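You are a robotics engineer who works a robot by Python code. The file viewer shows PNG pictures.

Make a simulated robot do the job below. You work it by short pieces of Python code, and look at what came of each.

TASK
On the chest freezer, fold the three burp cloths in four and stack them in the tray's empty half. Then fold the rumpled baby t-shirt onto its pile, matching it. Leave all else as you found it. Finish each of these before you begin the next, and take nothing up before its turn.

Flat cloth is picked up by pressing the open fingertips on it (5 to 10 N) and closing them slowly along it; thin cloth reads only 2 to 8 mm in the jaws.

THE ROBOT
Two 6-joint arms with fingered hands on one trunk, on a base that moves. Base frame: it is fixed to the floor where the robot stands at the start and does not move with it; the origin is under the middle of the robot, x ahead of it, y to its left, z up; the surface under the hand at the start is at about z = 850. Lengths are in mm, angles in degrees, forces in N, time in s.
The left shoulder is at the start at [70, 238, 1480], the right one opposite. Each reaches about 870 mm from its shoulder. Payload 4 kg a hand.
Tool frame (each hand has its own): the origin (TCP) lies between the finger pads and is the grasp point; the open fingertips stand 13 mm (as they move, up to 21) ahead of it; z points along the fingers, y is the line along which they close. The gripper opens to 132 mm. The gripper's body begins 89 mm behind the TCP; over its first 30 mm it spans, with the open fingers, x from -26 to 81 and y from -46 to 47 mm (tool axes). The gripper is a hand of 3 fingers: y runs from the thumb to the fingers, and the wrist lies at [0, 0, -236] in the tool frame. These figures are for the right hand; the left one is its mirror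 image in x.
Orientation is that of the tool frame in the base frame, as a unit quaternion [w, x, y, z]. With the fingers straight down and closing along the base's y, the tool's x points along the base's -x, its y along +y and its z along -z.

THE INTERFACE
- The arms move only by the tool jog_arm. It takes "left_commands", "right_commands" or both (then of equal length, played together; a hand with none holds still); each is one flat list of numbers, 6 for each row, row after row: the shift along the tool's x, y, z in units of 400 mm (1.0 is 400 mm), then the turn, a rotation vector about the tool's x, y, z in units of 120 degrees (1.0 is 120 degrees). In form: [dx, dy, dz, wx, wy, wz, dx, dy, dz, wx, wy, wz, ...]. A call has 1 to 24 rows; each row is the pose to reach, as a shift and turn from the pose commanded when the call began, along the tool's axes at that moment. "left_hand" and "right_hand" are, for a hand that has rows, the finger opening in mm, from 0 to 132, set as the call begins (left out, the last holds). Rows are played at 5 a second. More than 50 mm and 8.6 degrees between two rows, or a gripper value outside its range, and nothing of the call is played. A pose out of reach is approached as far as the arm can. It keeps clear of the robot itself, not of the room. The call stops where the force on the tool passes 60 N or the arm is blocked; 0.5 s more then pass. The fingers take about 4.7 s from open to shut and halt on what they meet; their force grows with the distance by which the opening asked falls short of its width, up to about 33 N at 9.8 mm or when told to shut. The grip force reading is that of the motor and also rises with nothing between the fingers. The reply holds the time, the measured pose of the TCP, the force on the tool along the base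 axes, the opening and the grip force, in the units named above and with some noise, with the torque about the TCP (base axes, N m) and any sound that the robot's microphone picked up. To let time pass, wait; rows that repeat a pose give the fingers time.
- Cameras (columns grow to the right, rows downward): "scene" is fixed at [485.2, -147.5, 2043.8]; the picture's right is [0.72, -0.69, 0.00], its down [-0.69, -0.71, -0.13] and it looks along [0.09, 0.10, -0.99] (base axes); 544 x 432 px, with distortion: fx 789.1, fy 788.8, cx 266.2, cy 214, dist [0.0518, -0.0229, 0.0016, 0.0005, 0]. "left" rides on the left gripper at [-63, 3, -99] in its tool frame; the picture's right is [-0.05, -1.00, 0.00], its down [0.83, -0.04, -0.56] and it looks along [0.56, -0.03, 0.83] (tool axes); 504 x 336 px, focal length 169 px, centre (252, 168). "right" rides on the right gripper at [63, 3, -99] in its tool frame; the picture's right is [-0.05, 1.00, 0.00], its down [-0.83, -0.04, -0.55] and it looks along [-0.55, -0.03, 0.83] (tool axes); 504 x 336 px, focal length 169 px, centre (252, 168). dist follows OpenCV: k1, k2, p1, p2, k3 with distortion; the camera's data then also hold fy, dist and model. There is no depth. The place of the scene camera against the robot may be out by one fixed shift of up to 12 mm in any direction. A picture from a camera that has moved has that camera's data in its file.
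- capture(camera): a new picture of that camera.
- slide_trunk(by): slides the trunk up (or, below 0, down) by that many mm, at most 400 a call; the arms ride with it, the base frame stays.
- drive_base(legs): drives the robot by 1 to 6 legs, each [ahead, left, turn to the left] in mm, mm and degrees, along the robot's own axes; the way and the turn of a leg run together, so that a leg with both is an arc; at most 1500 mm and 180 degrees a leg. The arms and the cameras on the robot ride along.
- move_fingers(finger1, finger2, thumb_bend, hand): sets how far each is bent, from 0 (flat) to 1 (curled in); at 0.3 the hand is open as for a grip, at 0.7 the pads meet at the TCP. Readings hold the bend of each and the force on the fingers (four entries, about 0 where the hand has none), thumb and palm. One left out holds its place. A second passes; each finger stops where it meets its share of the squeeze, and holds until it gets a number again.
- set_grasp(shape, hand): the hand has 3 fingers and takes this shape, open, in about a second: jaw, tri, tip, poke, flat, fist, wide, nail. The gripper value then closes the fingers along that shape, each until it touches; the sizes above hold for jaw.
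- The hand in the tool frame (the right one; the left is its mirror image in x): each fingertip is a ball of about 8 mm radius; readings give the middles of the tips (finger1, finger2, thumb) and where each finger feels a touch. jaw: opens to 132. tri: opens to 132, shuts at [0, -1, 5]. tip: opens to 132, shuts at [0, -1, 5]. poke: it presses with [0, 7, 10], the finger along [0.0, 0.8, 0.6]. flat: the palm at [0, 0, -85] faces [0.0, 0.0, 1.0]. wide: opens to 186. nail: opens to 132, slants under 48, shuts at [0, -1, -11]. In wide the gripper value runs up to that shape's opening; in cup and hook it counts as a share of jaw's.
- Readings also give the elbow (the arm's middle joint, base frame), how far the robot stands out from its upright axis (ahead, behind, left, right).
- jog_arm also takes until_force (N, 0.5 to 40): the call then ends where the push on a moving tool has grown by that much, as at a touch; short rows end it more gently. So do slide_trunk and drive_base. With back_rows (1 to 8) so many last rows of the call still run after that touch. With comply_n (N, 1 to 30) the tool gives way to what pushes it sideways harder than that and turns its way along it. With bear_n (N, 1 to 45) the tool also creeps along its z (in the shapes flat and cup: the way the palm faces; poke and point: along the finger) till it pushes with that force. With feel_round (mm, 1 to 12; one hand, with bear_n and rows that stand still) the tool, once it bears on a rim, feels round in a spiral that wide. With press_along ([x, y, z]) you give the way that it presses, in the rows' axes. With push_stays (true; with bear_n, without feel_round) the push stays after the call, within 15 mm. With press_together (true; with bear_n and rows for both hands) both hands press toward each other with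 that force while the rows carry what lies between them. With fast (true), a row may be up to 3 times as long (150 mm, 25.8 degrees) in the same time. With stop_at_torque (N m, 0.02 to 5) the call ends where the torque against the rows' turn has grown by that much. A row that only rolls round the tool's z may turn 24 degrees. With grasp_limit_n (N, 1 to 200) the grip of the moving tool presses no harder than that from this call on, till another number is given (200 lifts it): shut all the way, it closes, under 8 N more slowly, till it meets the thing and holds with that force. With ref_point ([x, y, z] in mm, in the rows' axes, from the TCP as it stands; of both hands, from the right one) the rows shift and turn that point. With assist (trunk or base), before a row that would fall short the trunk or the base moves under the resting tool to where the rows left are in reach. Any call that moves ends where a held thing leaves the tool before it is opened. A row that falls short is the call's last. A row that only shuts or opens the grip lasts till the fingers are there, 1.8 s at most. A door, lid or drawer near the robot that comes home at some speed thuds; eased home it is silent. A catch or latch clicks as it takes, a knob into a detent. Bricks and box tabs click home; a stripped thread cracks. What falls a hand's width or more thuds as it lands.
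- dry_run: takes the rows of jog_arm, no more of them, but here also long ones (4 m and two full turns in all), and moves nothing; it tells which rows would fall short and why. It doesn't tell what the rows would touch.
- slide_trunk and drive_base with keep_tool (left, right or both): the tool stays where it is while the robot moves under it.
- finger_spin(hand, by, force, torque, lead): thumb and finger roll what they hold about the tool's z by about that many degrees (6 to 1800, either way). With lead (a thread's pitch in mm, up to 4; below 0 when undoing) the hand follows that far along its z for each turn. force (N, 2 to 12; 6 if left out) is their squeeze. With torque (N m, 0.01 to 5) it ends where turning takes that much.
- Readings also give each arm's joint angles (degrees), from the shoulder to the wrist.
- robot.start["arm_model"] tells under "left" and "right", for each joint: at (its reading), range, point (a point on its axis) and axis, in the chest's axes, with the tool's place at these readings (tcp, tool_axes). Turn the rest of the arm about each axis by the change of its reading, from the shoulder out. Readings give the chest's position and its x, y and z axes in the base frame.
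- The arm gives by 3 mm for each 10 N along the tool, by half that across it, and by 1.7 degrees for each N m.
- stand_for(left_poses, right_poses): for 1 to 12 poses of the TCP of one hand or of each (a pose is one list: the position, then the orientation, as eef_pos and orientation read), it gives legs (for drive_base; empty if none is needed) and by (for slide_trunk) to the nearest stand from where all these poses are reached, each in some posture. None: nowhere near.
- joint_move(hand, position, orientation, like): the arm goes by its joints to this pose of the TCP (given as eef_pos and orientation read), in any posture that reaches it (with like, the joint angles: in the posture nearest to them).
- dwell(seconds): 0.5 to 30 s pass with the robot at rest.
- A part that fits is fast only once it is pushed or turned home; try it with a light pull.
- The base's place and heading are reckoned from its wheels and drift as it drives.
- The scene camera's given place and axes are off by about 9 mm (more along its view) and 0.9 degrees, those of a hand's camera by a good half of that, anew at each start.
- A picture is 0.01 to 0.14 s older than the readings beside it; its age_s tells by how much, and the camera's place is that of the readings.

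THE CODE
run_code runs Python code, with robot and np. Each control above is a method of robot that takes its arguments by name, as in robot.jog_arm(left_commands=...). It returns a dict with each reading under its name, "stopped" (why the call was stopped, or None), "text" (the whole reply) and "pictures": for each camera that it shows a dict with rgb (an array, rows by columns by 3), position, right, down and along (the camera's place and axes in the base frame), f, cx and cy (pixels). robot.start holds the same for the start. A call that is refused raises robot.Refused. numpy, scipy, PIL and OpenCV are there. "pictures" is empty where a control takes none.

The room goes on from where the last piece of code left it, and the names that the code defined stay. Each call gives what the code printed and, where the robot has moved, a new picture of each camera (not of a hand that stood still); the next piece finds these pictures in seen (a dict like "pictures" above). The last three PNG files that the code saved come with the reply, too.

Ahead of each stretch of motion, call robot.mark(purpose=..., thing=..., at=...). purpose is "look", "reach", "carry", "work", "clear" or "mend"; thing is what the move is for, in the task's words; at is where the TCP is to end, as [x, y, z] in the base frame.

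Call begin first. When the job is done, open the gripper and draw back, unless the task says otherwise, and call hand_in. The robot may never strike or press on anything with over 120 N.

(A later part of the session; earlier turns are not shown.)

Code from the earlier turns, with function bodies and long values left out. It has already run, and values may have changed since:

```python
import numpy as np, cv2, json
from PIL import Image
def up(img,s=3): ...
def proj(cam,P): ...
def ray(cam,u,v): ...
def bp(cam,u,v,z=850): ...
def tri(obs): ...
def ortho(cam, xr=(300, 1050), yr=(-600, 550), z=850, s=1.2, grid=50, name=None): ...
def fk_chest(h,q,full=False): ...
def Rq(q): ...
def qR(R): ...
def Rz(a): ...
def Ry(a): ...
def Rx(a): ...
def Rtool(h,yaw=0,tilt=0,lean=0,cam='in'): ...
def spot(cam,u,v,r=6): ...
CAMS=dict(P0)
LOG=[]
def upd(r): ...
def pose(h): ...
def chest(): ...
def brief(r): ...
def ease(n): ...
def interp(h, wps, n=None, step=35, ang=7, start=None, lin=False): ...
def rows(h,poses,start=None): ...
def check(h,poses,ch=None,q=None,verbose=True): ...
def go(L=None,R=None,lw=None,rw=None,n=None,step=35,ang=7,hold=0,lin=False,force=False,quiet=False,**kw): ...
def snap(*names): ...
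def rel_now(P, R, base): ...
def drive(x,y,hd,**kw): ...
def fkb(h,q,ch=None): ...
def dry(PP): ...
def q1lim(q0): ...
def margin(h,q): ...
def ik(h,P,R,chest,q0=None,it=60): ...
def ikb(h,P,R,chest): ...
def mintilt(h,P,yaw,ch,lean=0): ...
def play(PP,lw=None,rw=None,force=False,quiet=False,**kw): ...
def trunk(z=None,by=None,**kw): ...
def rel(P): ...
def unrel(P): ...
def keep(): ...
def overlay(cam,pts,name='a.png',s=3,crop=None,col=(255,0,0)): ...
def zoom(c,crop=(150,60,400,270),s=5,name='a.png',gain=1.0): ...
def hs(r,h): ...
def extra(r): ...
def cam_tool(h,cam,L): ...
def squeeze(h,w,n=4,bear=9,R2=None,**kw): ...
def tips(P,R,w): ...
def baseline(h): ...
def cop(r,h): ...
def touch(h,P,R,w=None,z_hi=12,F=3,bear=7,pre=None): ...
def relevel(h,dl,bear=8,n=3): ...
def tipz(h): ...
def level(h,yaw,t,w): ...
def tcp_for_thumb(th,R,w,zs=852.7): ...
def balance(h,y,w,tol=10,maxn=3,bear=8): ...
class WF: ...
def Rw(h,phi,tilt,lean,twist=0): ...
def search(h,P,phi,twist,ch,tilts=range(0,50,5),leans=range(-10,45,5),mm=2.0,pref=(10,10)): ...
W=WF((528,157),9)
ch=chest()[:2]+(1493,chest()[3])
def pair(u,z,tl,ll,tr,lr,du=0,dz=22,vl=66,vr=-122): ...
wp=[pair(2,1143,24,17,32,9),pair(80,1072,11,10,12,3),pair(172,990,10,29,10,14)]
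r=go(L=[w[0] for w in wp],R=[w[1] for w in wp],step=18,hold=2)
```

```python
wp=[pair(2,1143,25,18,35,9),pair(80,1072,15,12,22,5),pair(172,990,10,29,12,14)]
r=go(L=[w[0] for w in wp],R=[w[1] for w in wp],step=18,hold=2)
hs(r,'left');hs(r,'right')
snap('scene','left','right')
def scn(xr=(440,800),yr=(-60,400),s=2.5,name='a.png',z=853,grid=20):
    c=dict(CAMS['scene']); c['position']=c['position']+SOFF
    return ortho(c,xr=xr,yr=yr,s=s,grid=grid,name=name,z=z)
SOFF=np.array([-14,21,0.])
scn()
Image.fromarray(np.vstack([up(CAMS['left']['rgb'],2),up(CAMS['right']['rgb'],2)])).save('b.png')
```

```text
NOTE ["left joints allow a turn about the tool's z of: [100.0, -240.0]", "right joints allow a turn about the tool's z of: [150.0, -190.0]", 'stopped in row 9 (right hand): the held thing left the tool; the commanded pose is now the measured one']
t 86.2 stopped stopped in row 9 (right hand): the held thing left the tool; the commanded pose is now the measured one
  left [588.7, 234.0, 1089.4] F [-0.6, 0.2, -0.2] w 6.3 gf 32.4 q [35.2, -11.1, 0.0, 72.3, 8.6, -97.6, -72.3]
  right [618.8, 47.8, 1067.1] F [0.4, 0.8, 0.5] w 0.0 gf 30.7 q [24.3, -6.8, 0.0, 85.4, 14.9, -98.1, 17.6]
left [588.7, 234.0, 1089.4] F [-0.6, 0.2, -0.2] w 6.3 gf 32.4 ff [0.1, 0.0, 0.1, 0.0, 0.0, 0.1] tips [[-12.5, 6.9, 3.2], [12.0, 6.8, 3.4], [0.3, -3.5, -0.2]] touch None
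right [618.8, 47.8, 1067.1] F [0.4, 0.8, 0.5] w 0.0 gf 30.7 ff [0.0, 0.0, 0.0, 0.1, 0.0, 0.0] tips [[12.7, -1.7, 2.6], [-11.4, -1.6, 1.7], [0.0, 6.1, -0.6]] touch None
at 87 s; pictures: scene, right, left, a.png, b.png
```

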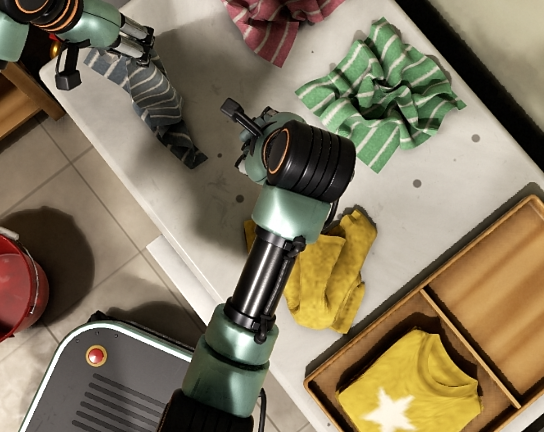

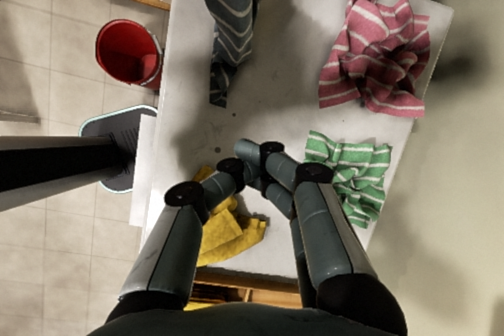

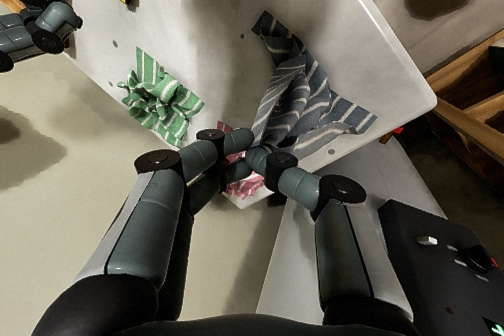

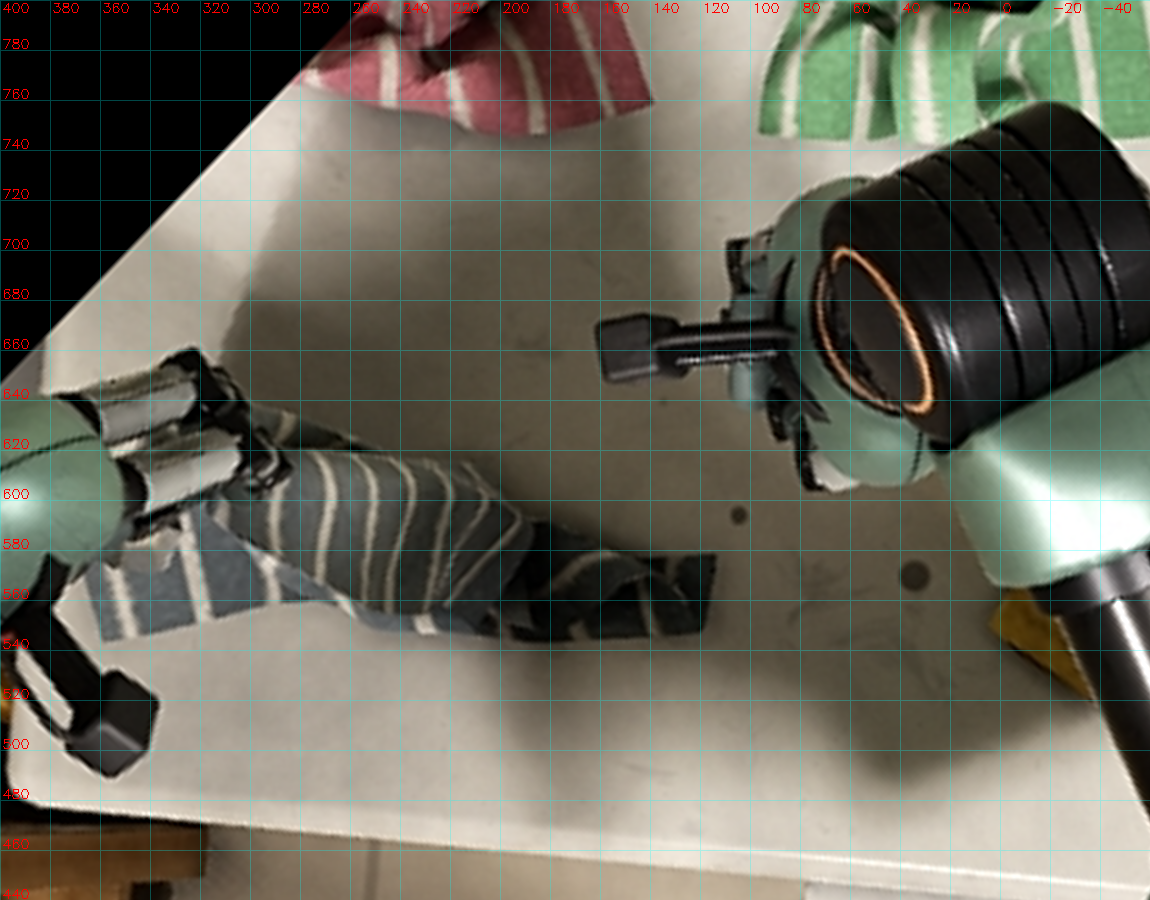

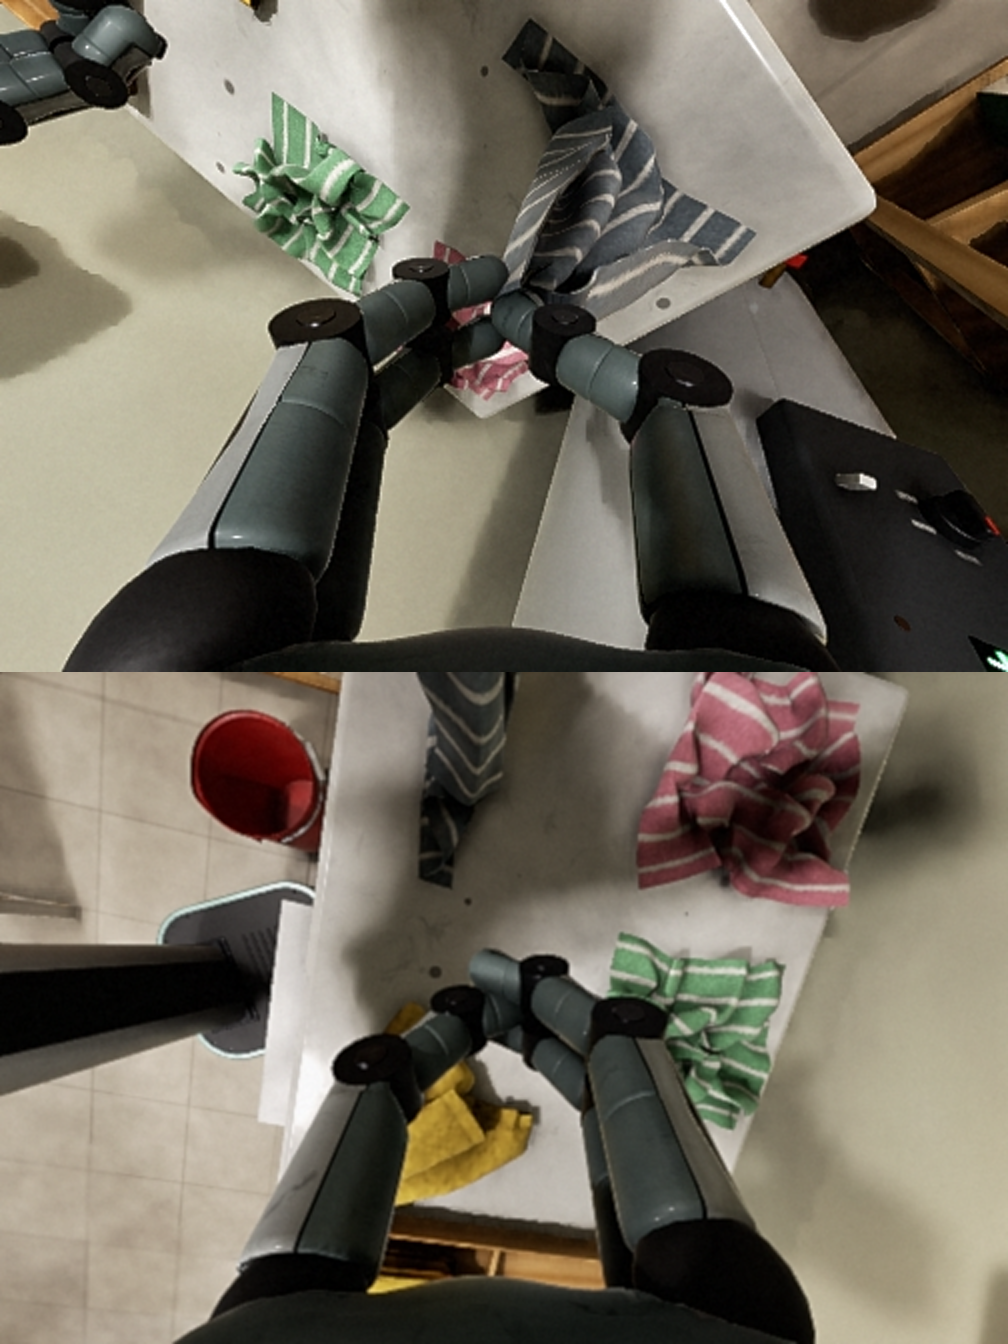

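```python
a=zoom('left',crop=(235,0,390,150),s=6,gain=1.7,name=None); b=zoom('right',crop=(180,0,290,150),s=6,gain=1.7,name=None)
Image.fromarray(np.hstack([a,b])).save('a.png')
zoom('scene',crop=(70,20,230,185),s=6,gain=1.7,name='b.png');
```

```text
at 87 s; pictures: a.png, b.png
```

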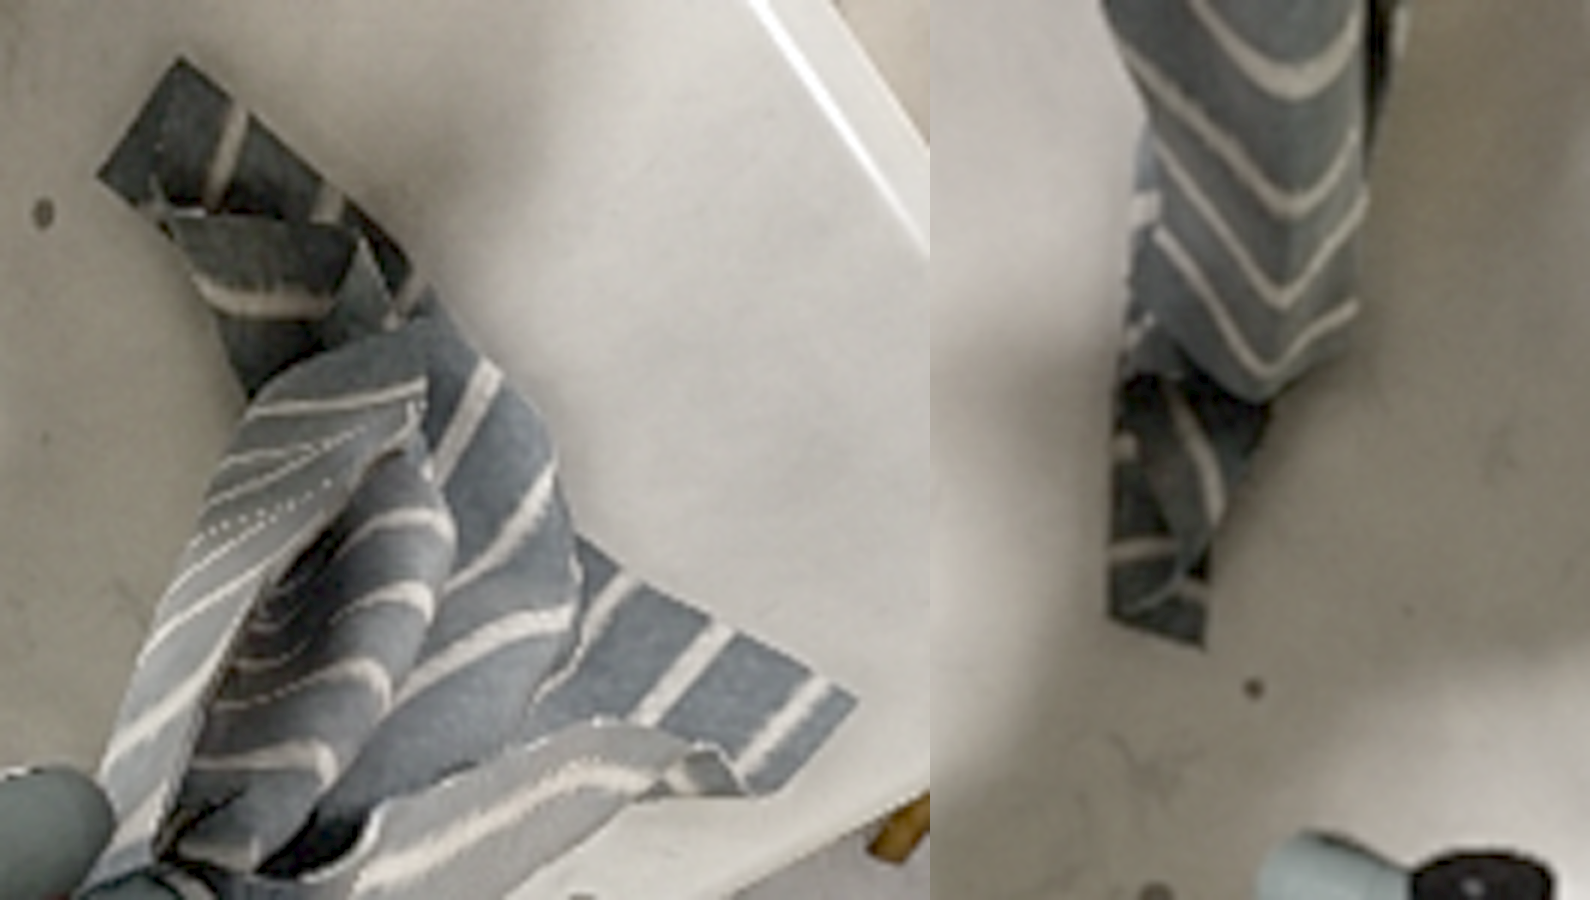

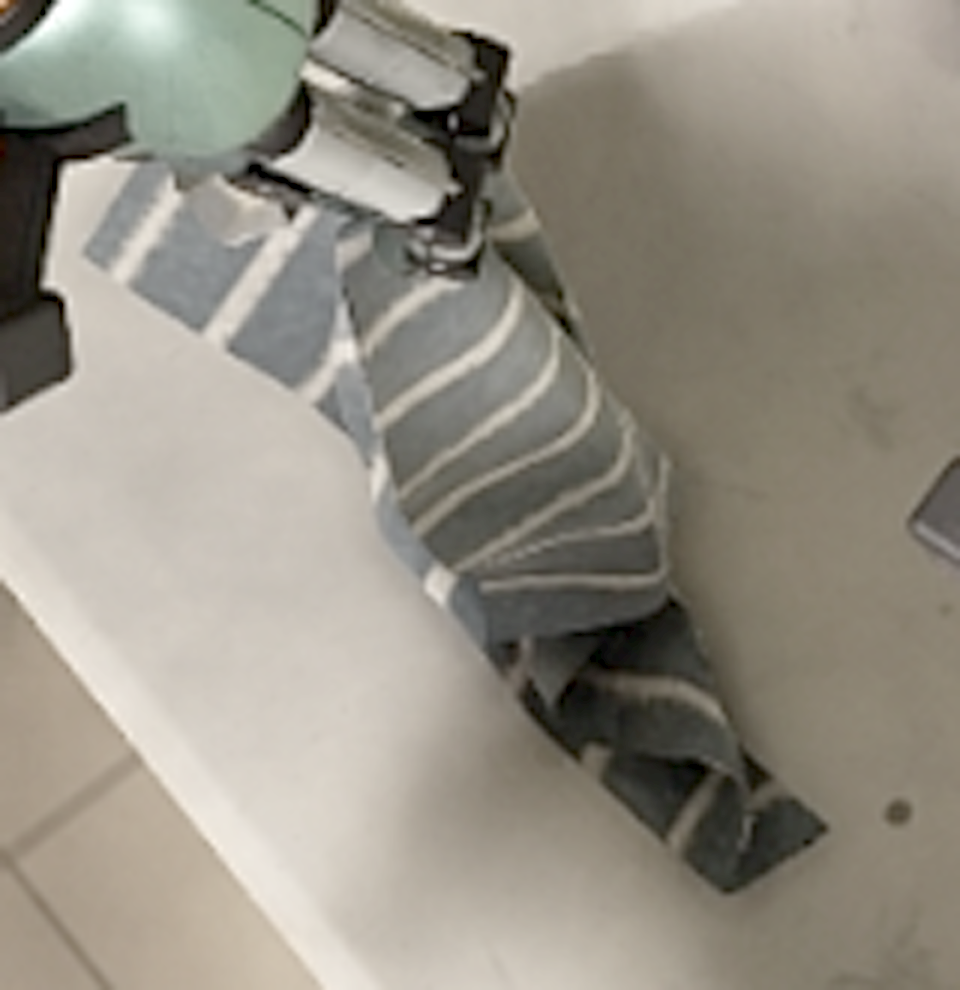

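```python
PL=np.array([585,195,1240.]); PR=np.array([580,40,1000.])
print(search('left',PL,15,0,chest(),tilts=range(0,60,5)),ikb('right',PR,Rtool('right',15,60,0),chest()))
RL=Rw('left',15,25,25,0); print(ikb('left',PL,RL,chest()))
robot.mark(purpose='mend',thing='blue burp cloth',at=PL.tolist())
r=go(L=[(PL,RL)],R=[(PR,Rtool('right',15,60,0))],rw=60,step=18,ang=6,hold=5)
snap('scene','left','right')
Image.fromarray(np.vstack([up(CAMS['left']['rgb'],2),up(CAMS['right']['rgb'],2)])).save('a.png')
zoom('scene',crop=(40,0,300,220),s=4,gain=1.5,name='b.png');
```

```text
(30, 15, 2.5) (17.4340397532589, array([ 20.51328312,   7.29032048,   0.        ,  59.74088612,
        67.57983039, -82.68282533,  -6.61921719]))
(-1.98007136050688, array([  34.06215062,  -15.79560902,    0.        ,   97.38075281,
         12.89241672, -108.08745539,    0.5072383 ]))
left n 18 worst margin (-2.0, 12, array([  34.,  -16.,    0.,   97.,   13., -108.,    1.]))
right n 18 worst margin (5.3, 0, array([ 24.,  -6.,   0.,  84.,  18., -97.,  17.]))
Traceback (most recent call last):
  File "code56", line 6, in <module>
    r=go(L=[(PL,RL)],R=[(PR,Rtool('right',15,60,0))],rw=60,step=18,ang=6,hold=5)
  File "code7", line 52, in go
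    return play(PP,lw,rw,force,quiet,**kw)
  File "code13", line 9, in play
    raise Exception(d['text'])
Exception: left hand would fall short: row 11, 12, 13, 14, 15, 16, 17, 18 (row 11: the arm would meet the robot's body; short by 5.0 mm and 2.0 degrees; no clear posture reaches the last pose from here; it does with the base -100.0 mm ahead and 0.0 to the left; it does with the tool turned by [-9.0, -12.0, 0.0] degrees about the base axes; with assist the robot looks for a place from which the rows are in reach)
left fingertips at the last pose, as now bent (base frame): [[591.0, 184.0, 1246.0], [590.0, 206.0, 1237.0], [579.0, 194.0, 1239.0]]
right fingertips at the last pose, as now bent (base frame): [[574.0, 46.0, 1010.0], [577.0, 35.0, 989.0], [584.0, 40.0, 1001.0]]
at 87 s; pictures: scene
```

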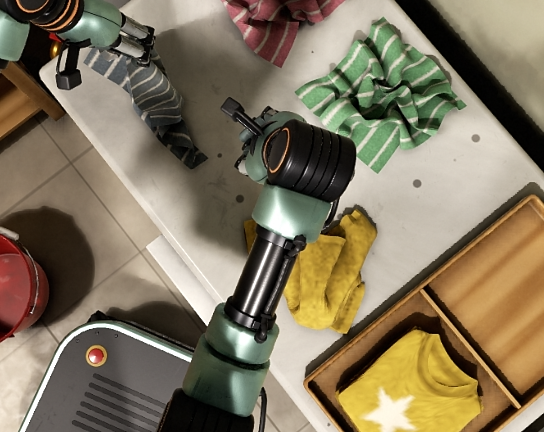

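```python
RL=Rw('left',15,34,15,0); print(ikb('left',PL,RL,chest()))
r=go(L=[(PL,RL)],R=[(PR,Rtool('right',15,60,0))],rw=60,step=18,ang=6,hold=5)
snap('scene','left','right')
Image.fromarray(np.vstack([up(CAMS['left']['rgb'],2),up(CAMS['right']['rgb'],2)])).save('a.png')
zoom('scene',crop=(40,0,300,220),s=4,gain=1.5,name='b.png');
```

```text
(4.002326845765936, array([  40.13674996,   -8.87386821,    0.        ,   86.58707256,
         29.8692251 , -110.99767315,    8.53416395]))
NOTE ["left joints allow a turn about the tool's z of: [180.0, -160.0]", "right joints allow a turn about the tool's z of: [170.0, -160.0]"]
t 92.8 stopped None
  left [582.4, 194.6, 1240.6] F [-0.2, 0.2, -0.3] w 5.3 gf 32.6 q [39.8, -9.1, 0.0, 88.0, 29.9, -111.7, 8.8]
  right [579.6, 40.0, 1000.3] F [0.6, 1.4, 0.8] w 60.6 gf 0.0 q [19.9, 7.5, 0.0, 61.4, 67.7, -82.7, -6.1]
at 93 s; pictures: scene, right, left, a.png, b.png
```

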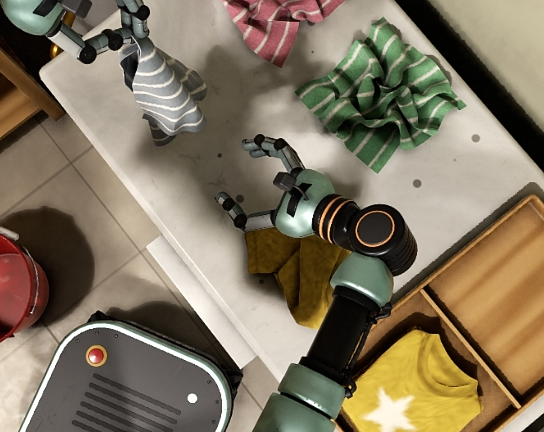

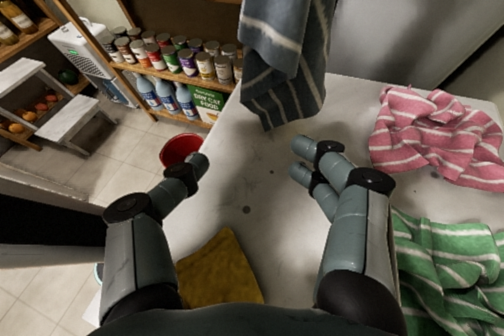

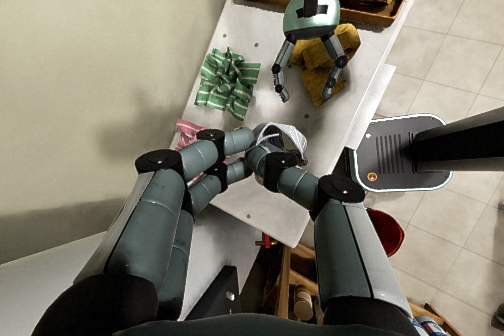

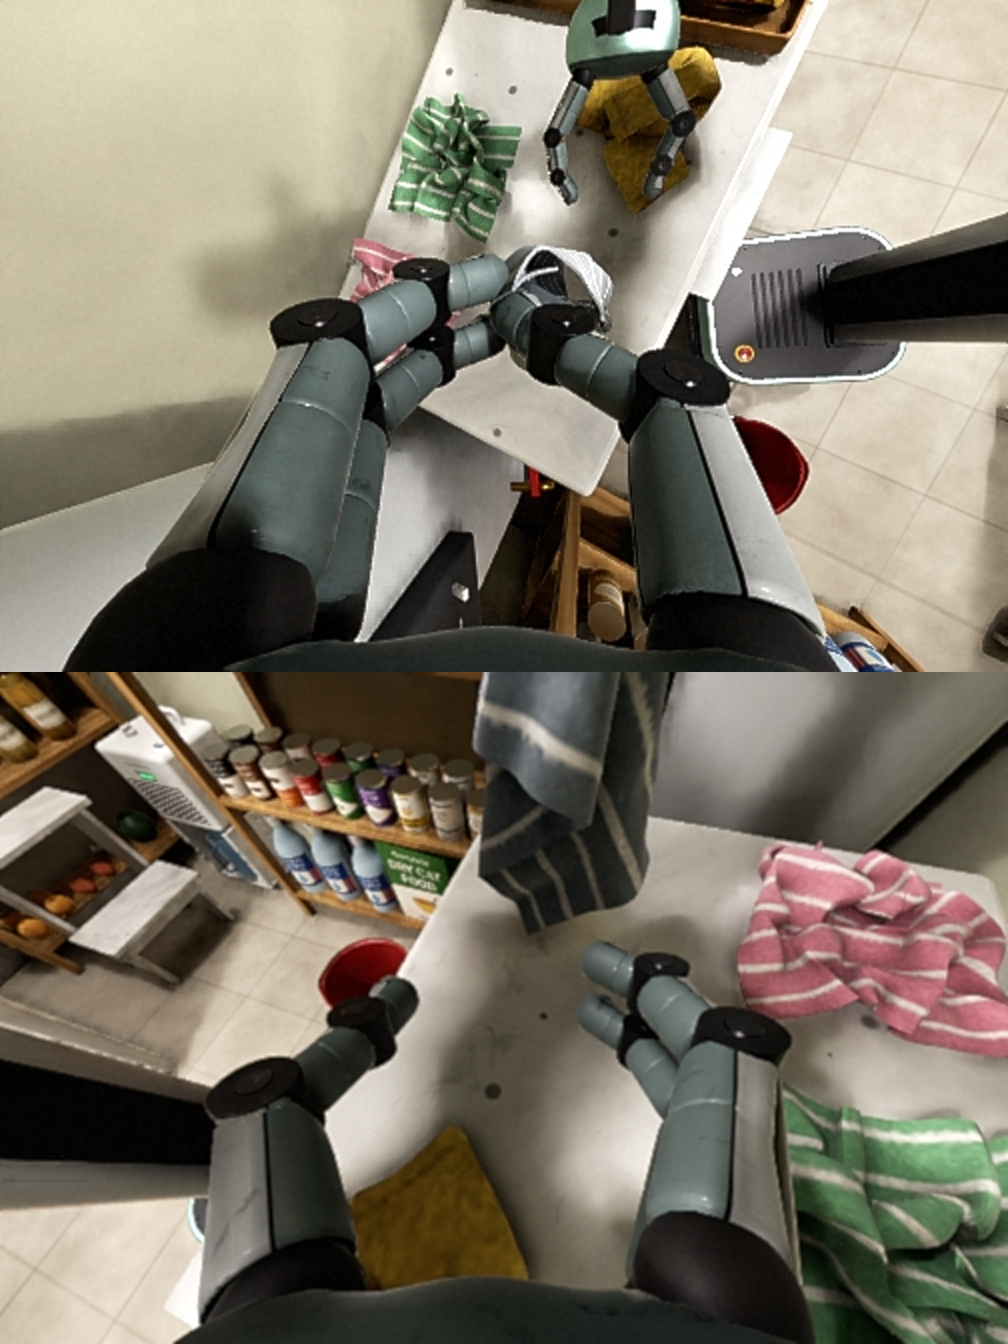

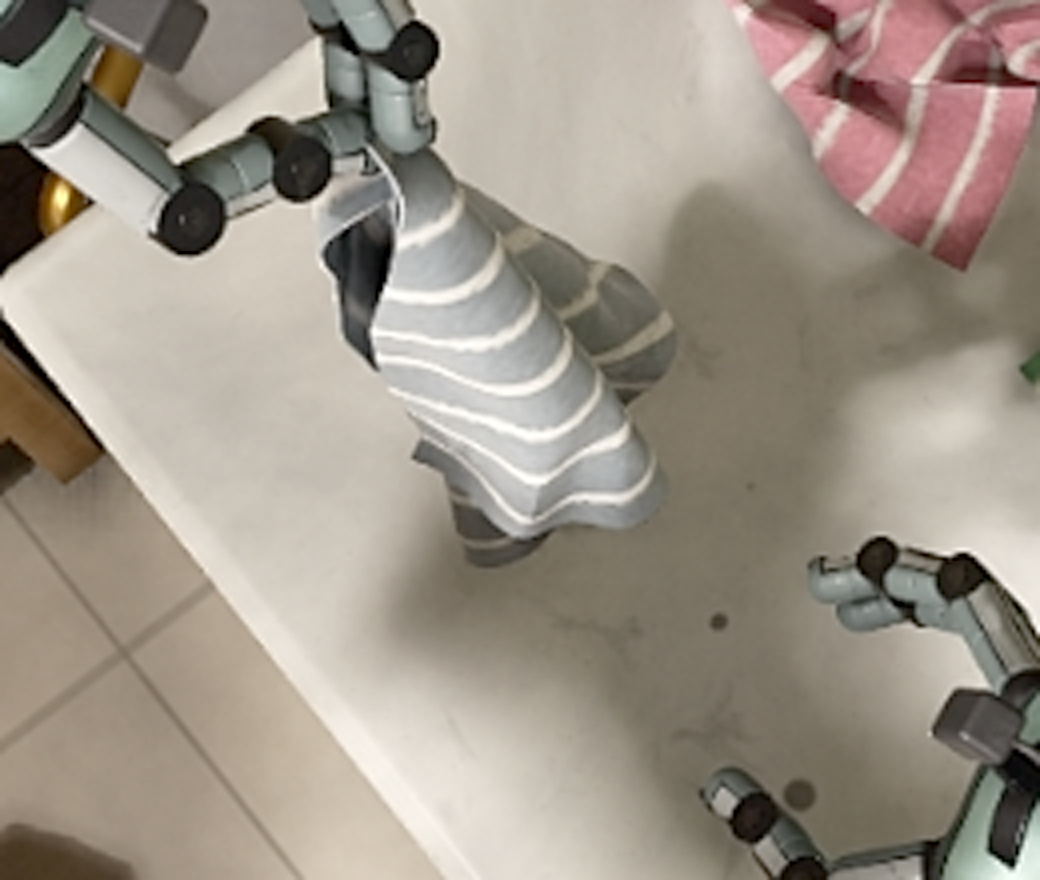

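```python
PL=np.array([590,190,1262.]); RL=Rw('left',15,34,17,120); print(ikb('left',PL,RL,chest()))
robot.mark(purpose='mend',thing='blue burp cloth',at=PL.tolist())
r=go(L=[((PL+pose('left')[0])/2+[0,0,8],Rw('left',15,34,16,60)),(PL,RL)],ang=7.5,hold=5); hs(r,'left')
snap('scene','left','right')
Image.fromarray(np.hstack([zoom('left',crop=(170,60,350,240),s=4,gain=1.3,name=None),zoom('right',crop=(180,0,360,180),s=4,gain=1.6,name=None)])).save('a.png')
zoom('scene',crop=(40,0,300,220),s=4,gain=1.5,name='b.png');
```

```text
(3.4985099916054736, array([  41.86348237,   -9.86566038,    0.        ,   87.53376184,
         29.2433128 , -111.50149001,  129.02948393]))
NOTE ["left joints allow a turn about the tool's z of: [300.0, -40.0]"]
t 98.2 stopped None
  left [590.4, 189.9, 1262.0] F [-0.4, 0.1, 0.0] w 4.6 gf 32.6 q [41.8, -10.3, 0.0, 88.5, 28.8, -112.1, 129.1]
  right [579.7, 39.9, 1000.3] F [0.1, 1.5, 0.9] w 60.6 gf 0.0 q [19.9, 7.5, 0.0, 61.4, 67.7, -82.7, -6.1]
left [590.4, 189.9, 1262.0] F [-0.4, 0.1, 0.0] w 4.6 gf 32.6 ff [0.0, 0.0, 0.1, 0.1, 0.1, 0.1] tips [[-12.5, 6.9, 3.2], [11.8, 6.1, 3.1], [0.0, -3.0, 0.0]] touch None
at 99 s; pictures: scene, left, a.png, b.png
```

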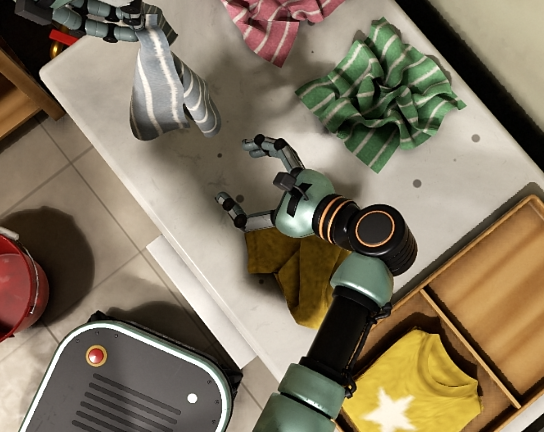

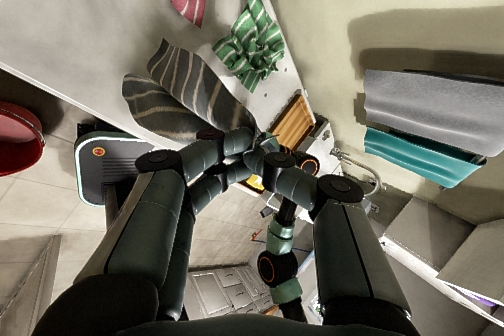

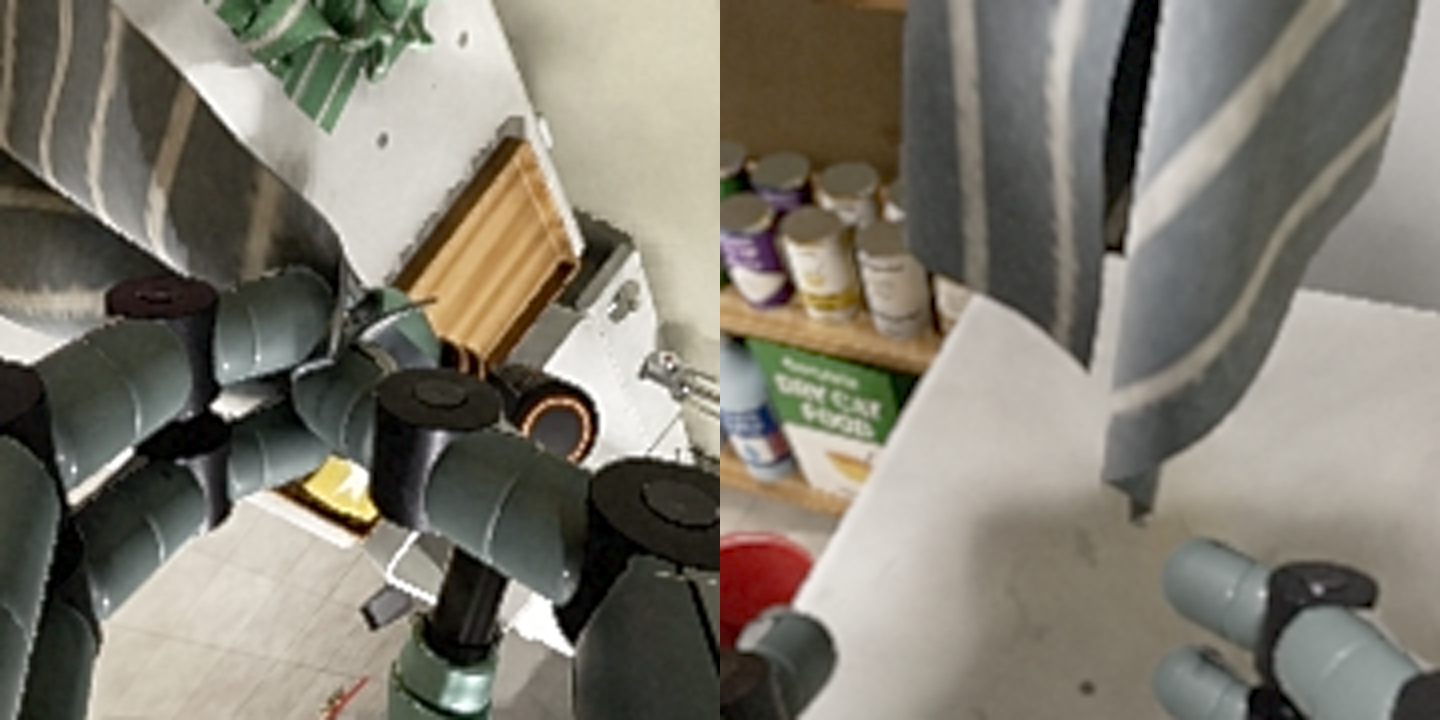

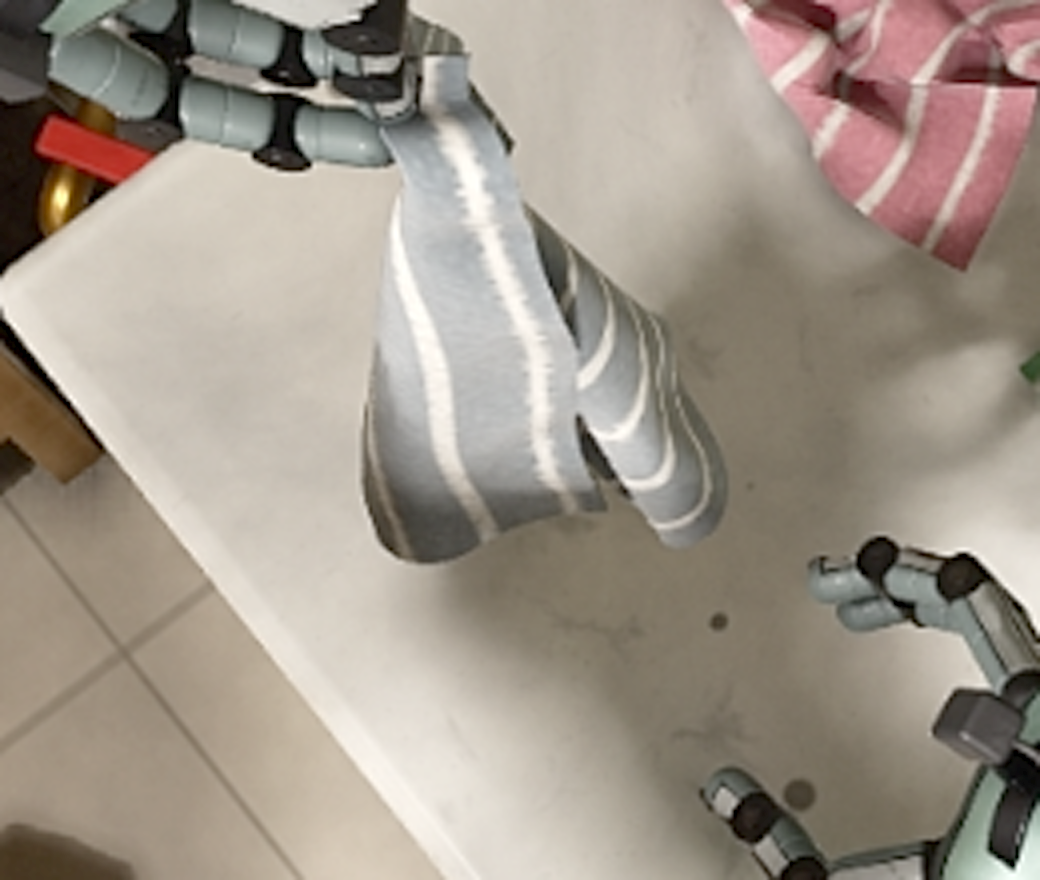

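```python
def SC():
    c=dict(CAMS['scene']); c['position']=c['position']+SOFF; return c
R_=CAMS['right'];L_=CAMS['left']
print('C',tri([(R_,272.3,93),(SC(),191,127.5)]))
print('fold',tri([(R_,276,120),(SC(),209,136.5)]))
for z in (990,970,950,930,910,890):
    p=bp(R_,284,130,z); print(z,p.round(),proj(SC(),p).round(),proj(L_,p).round())
print('left tcp in scene',proj(SC(),pose('left')[0]),'right tips',proj(SC(),tips(*pose('right'),60)))
Image.fromarray(np.hstack([zoom('left',crop=(100,20,280,200),s=4,gain=1.6,name=None),zoom('right',crop=(240,60,330,150),s=8,gain=1.6,name=None)])).save('a.png')
```

```text
C (array([578.48176274, 134.27955821, 981.90315698]), [0.7840027536203378, 0.7840027536201514])
fold (array([588.14502071, 110.19211835, 970.51773606]), [1.509387874454006, 1.5093878744536966])
990 [596.  82. 990.] [226. 144.] [207. 119.]
970 [597.  99. 970.] [218. 139.] [197. 112.]
950 [597. 115. 950.] [211. 134.] [188. 106.]
930 [597. 132. 930.] [204. 129.] [178.  99.]
910 [597. 148. 910.] [198. 125.] [168.  93.]
890 [597. 165. 890.] [191. 120.] [158.  86.]
left tcp in scene [136.20537254  16.64325709] right tips [[246.38999337 144.29114265]
 [254.18697234 151.92248747]
 [221.11278984 196.6207537 ]]
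at 99 s; pictures: a.png
```

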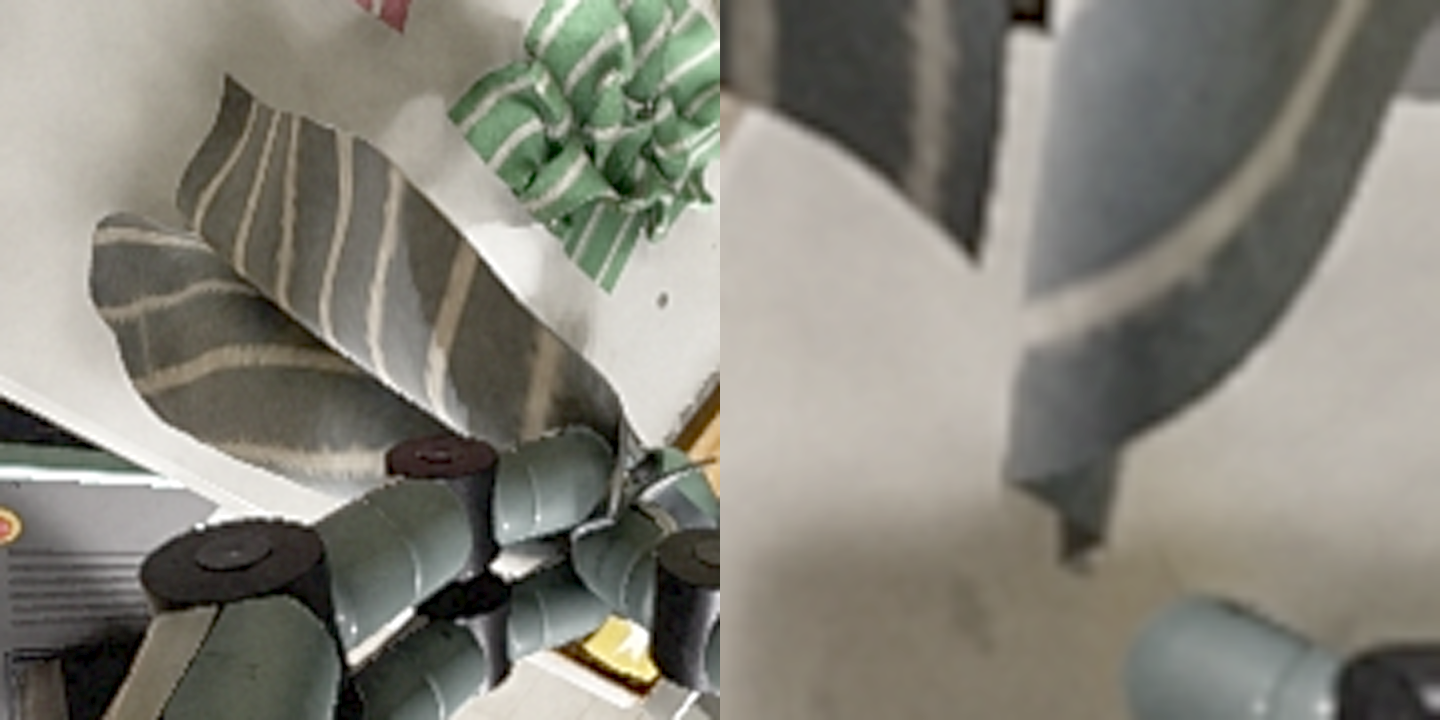

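```python
RA=Rtool('right',25,68,0); PA=np.array([587,124,993.])
print(ikb('right',PA,RA,chest()))
robot.mark(purpose='mend',thing='blue burp cloth',at=PA.tolist())
r=go(R=[(PA-34*RA[:,2],RA)],rw=40,step=20,hold=1)
snap('scene','right','left')
Image.fromarray(np.hstack([zoom('scene',crop=(130,60,280,210),s=5,gain=1.4,name=None),zoom('right',crop=(180,50,330,200),s=5,gain=1.6,name=None)])).save('a.png')
```

```text
(-126.03399966449265, array([ 48.80279619,   0.31956668,   0.        ,   6.56959296,
        69.67929799, -79.83648478, -33.2979365 ]))
right n 5 worst margin (-117.8, 4, array([ 54.,   3.,   0.,  -3.,  70., -81., -38.]))
Traceback (most recent call last):
  File "code60", line 5, in <module>
    r=go(R=[(PA-34*RA[:,2],RA)],rw=40,step=20,hold=1)
  File "code7", line 52, in go
    return play(PP,lw,rw,force,quiet,**kw)
  File "code13", line 9, in play
    raise Exception(d['text'])
Exception: right hand would fall short: row 4, 5 (row 4: the arm is stretched; short by 11.0 mm and 2.0 degrees; the last pose is in reach with the trunk moved by -150.0 mm; with assist the robot looks for a place from which the rows are in reach)
right fingertips at the last pose, as now bent (base frame): [[630.0, 120.0, 1015.0], [633.0, 112.0, 993.0], [562.0, 82.0, 1005.0]]
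at 99 s; pictures: scene
```

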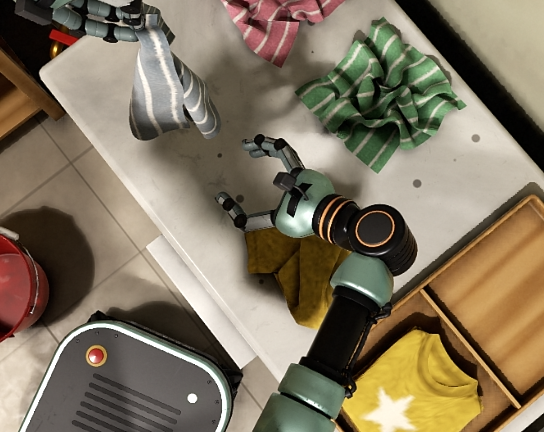

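```python
for yaw,t in [(20,55),(20,60),(17,60),(23,52),(15,65)]:
    print(yaw,t,ikb('right',PA,Rtool('right',yaw,t,0),chest()))
RA=Rtool('right',19,56,0)
r=go(R=[(PA-32*RA[:,2],RA)],rw=40,step=20,hold=1)
snap('scene','right','left')
Image.fromarray(np.hstack([zoom('scene',crop=(130,60,280,210),s=5,gain=1.4,name=None),zoom('right',crop=(180,50,330,200),s=5,gain=1.6,name=None)])).save('a.png')
```

```text
20 55 (11.7956147934588, array([ 34.40282054,  -2.10509034,   0.        ,  40.4515953 ,
        54.69038631, -78.70573361, -10.45720311]))
20 60 (13.561629958457578, array([ 36.9452012 ,  -0.97467034,   0.        ,  32.69430834,
        61.40719042, -77.84393496, -16.46116724]))
17 60 (12.452569795689872, array([ 32.88533728,  -1.06876452,   0.        ,  39.68546607,
        61.37088267, -76.6992151 , -12.45084186]))
23 52 (11.678687554373239, array([ 36.69924676,  -2.79612414,   0.        ,  38.3934927 ,
        50.77095783, -80.18553144, -11.05108157]))
15 65 (13.319726003235719, array([ 32.90502428,  -0.20653007,   0.        ,  36.02896123,
        68.24534094, -75.30118594, -16.54040065]))
NOTE ["right joints allow a turn about the tool's z of: [170.0, -160.0]"]
t 100.9 stopped None
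  left [590.3, 190.3, 1262.1] F [-0.1, 0.1, -0.3] w 4.6 gf 33.2 q [41.8, -10.3, 0.0, 88.6, 28.8, -112.2, 129.1]
  right [595.2, 98.9, 1011.1] F [0.5, 1.4, 0.8] w 40.1 gf 0.0 q [30.3, 0.9, 0.0, 50.9, 57.4, -83.1, -6.2]
at 101 s; pictures: scene, right, a.png
```

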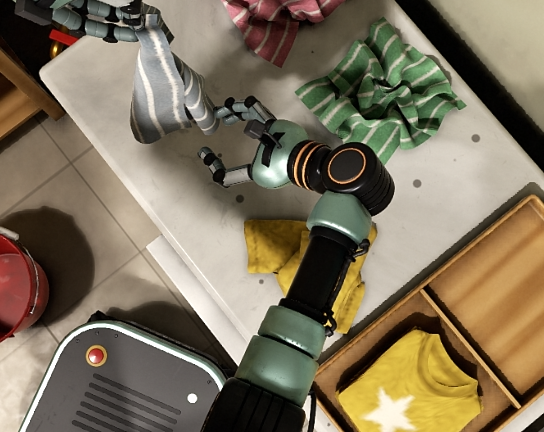

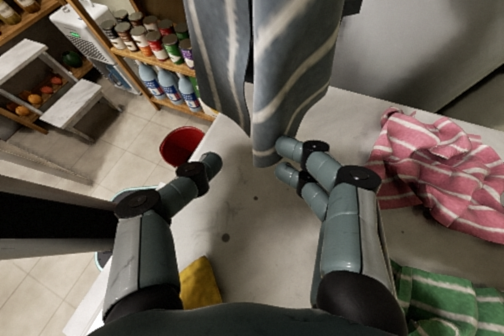

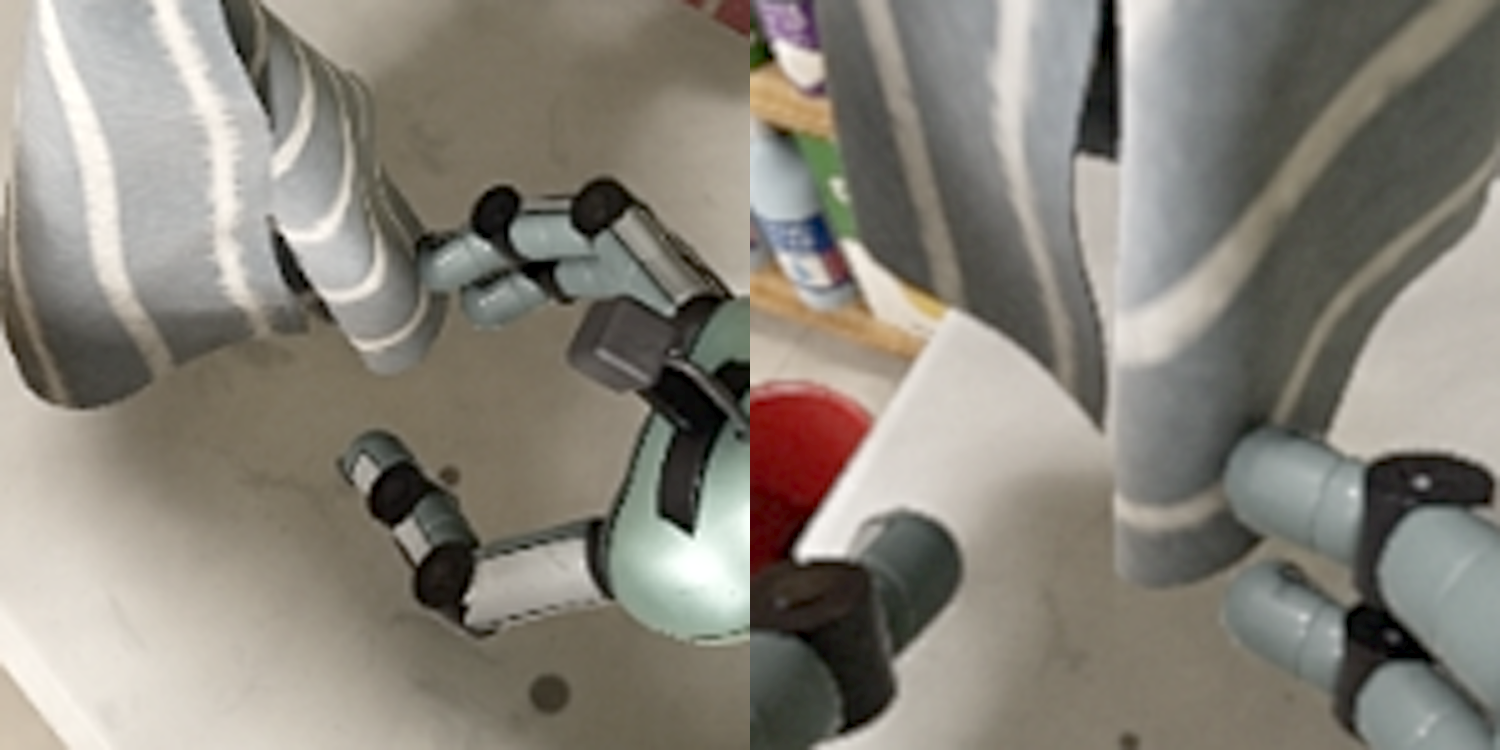

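```python
Fb=tri([(CAMS['right'],265,167),(SC(),206.5,134.5)]); print(Fb)
PA=Fb[0]+np.array([3,11,18]); print(PA,pose('right')[0])
r=go(R=[(PA,RA)],step=12)
snap('right'); a=zoom('right',crop=(180,70,330,220),s=5,gain=1.6,name=None); snap('scene'); b=zoom('scene',crop=(130,60,280,210),s=5,gain=1.4,name=None)
Image.fromarray(np.hstack([a,b])).save('a.png')
```

```text
(array([595.24635992, 125.06001736, 940.114976  ]), [4.098635629858074, 4.09863562985794])
[598.24635992 136.06001736 958.114976  ] [ 595.2   98.9 1011.1]
right n 6 worst margin (-112.2, 5, array([ 50.,  -2.,   0.,   6.,  61., -67., -27.]))
Traceback (most recent call last):
  File "code62", line 4, in <module>
    r=go(R=[(PA,RA)],step=12)
  File "code7", line 52, in go
    return play(PP,lw,rw,force,quiet,**kw)
  File "code13", line 9, in play
    raise Exception(d['text'])
Exception: right hand would fall short: row 5, 6 (row 5: the arm is stretched; short by 5.0 mm and 0.0 degrees; the last pose is in reach with the trunk moved by -100.0 mm; with assist the robot looks for a place from which the rows are in reach)
right fingertips at the last pose, as now bent (base frame): [[621.0, 155.0, 966.0], [624.0, 142.0, 946.0], [569.0, 130.0, 956.0]]
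at 102 s; pictures: scene
```

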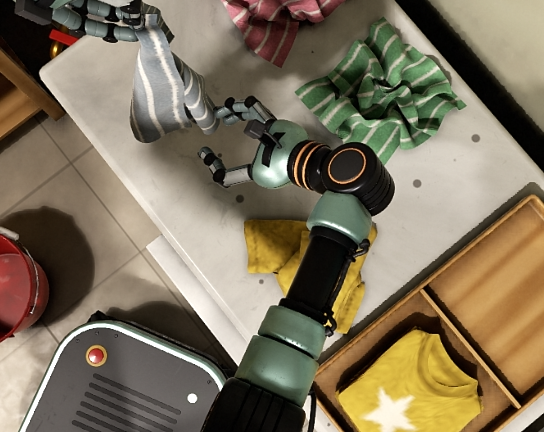

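```python
Rs=[l[1] for l in LOG if l[0]=='right']; 
print(tri([(L_,157,38),(R_,276,120)]),tri([(L_,157,38),(R_,284,130)]),tri([(L_,157,38),(SC(),209,136.5)]))
snap('left')
for z in (1000,985,970,955,940):
    p=bp(CAMS['right'],265,167,z); print(z,p.round(),proj(CAMS['left'],p).round(),proj(SC(),p).round(1))
print(proj(CAMS['left'],tips(*pose('right'),40)),proj(SC(),tips(*pose('right'),40)))
zoom('left',crop=(100,0,300,200),s=5,gain=1.5);
```

```text
(array([626.96257024, 197.18578306, 891.54947638]), [47.761213767209206, 47.76121376720947]) (array([637.25541537, 196.48740139, 865.72891655]), [41.32589452247246, 41.32589452247263]) (array([659.85866959, 173.44561623, 721.37208213]), [43.0084099062434, 43.00840990624343])
1000 [ 603.  104. 1000.] [203. 112.] [218.1 128.3]
985 [602. 110. 985.] [197. 109.] [215.  128.4]
970 [600. 116. 970.] [192. 106.] [212.  128.6]
955 [599. 122. 955.] [186. 104.] [209.1 128.7]
940 [598. 128. 940.] [181. 101.] [206.2 128.8]
[[205.02177194 103.76205849]
 [206.84427377 103.2242121 ]
 [200.02586186 131.01179229]] [[218.1455937  109.44658889]
 [227.65105297 117.57072765]
 [203.90072029 150.7163564 ]]
at 102 s; pictures: a.png
```

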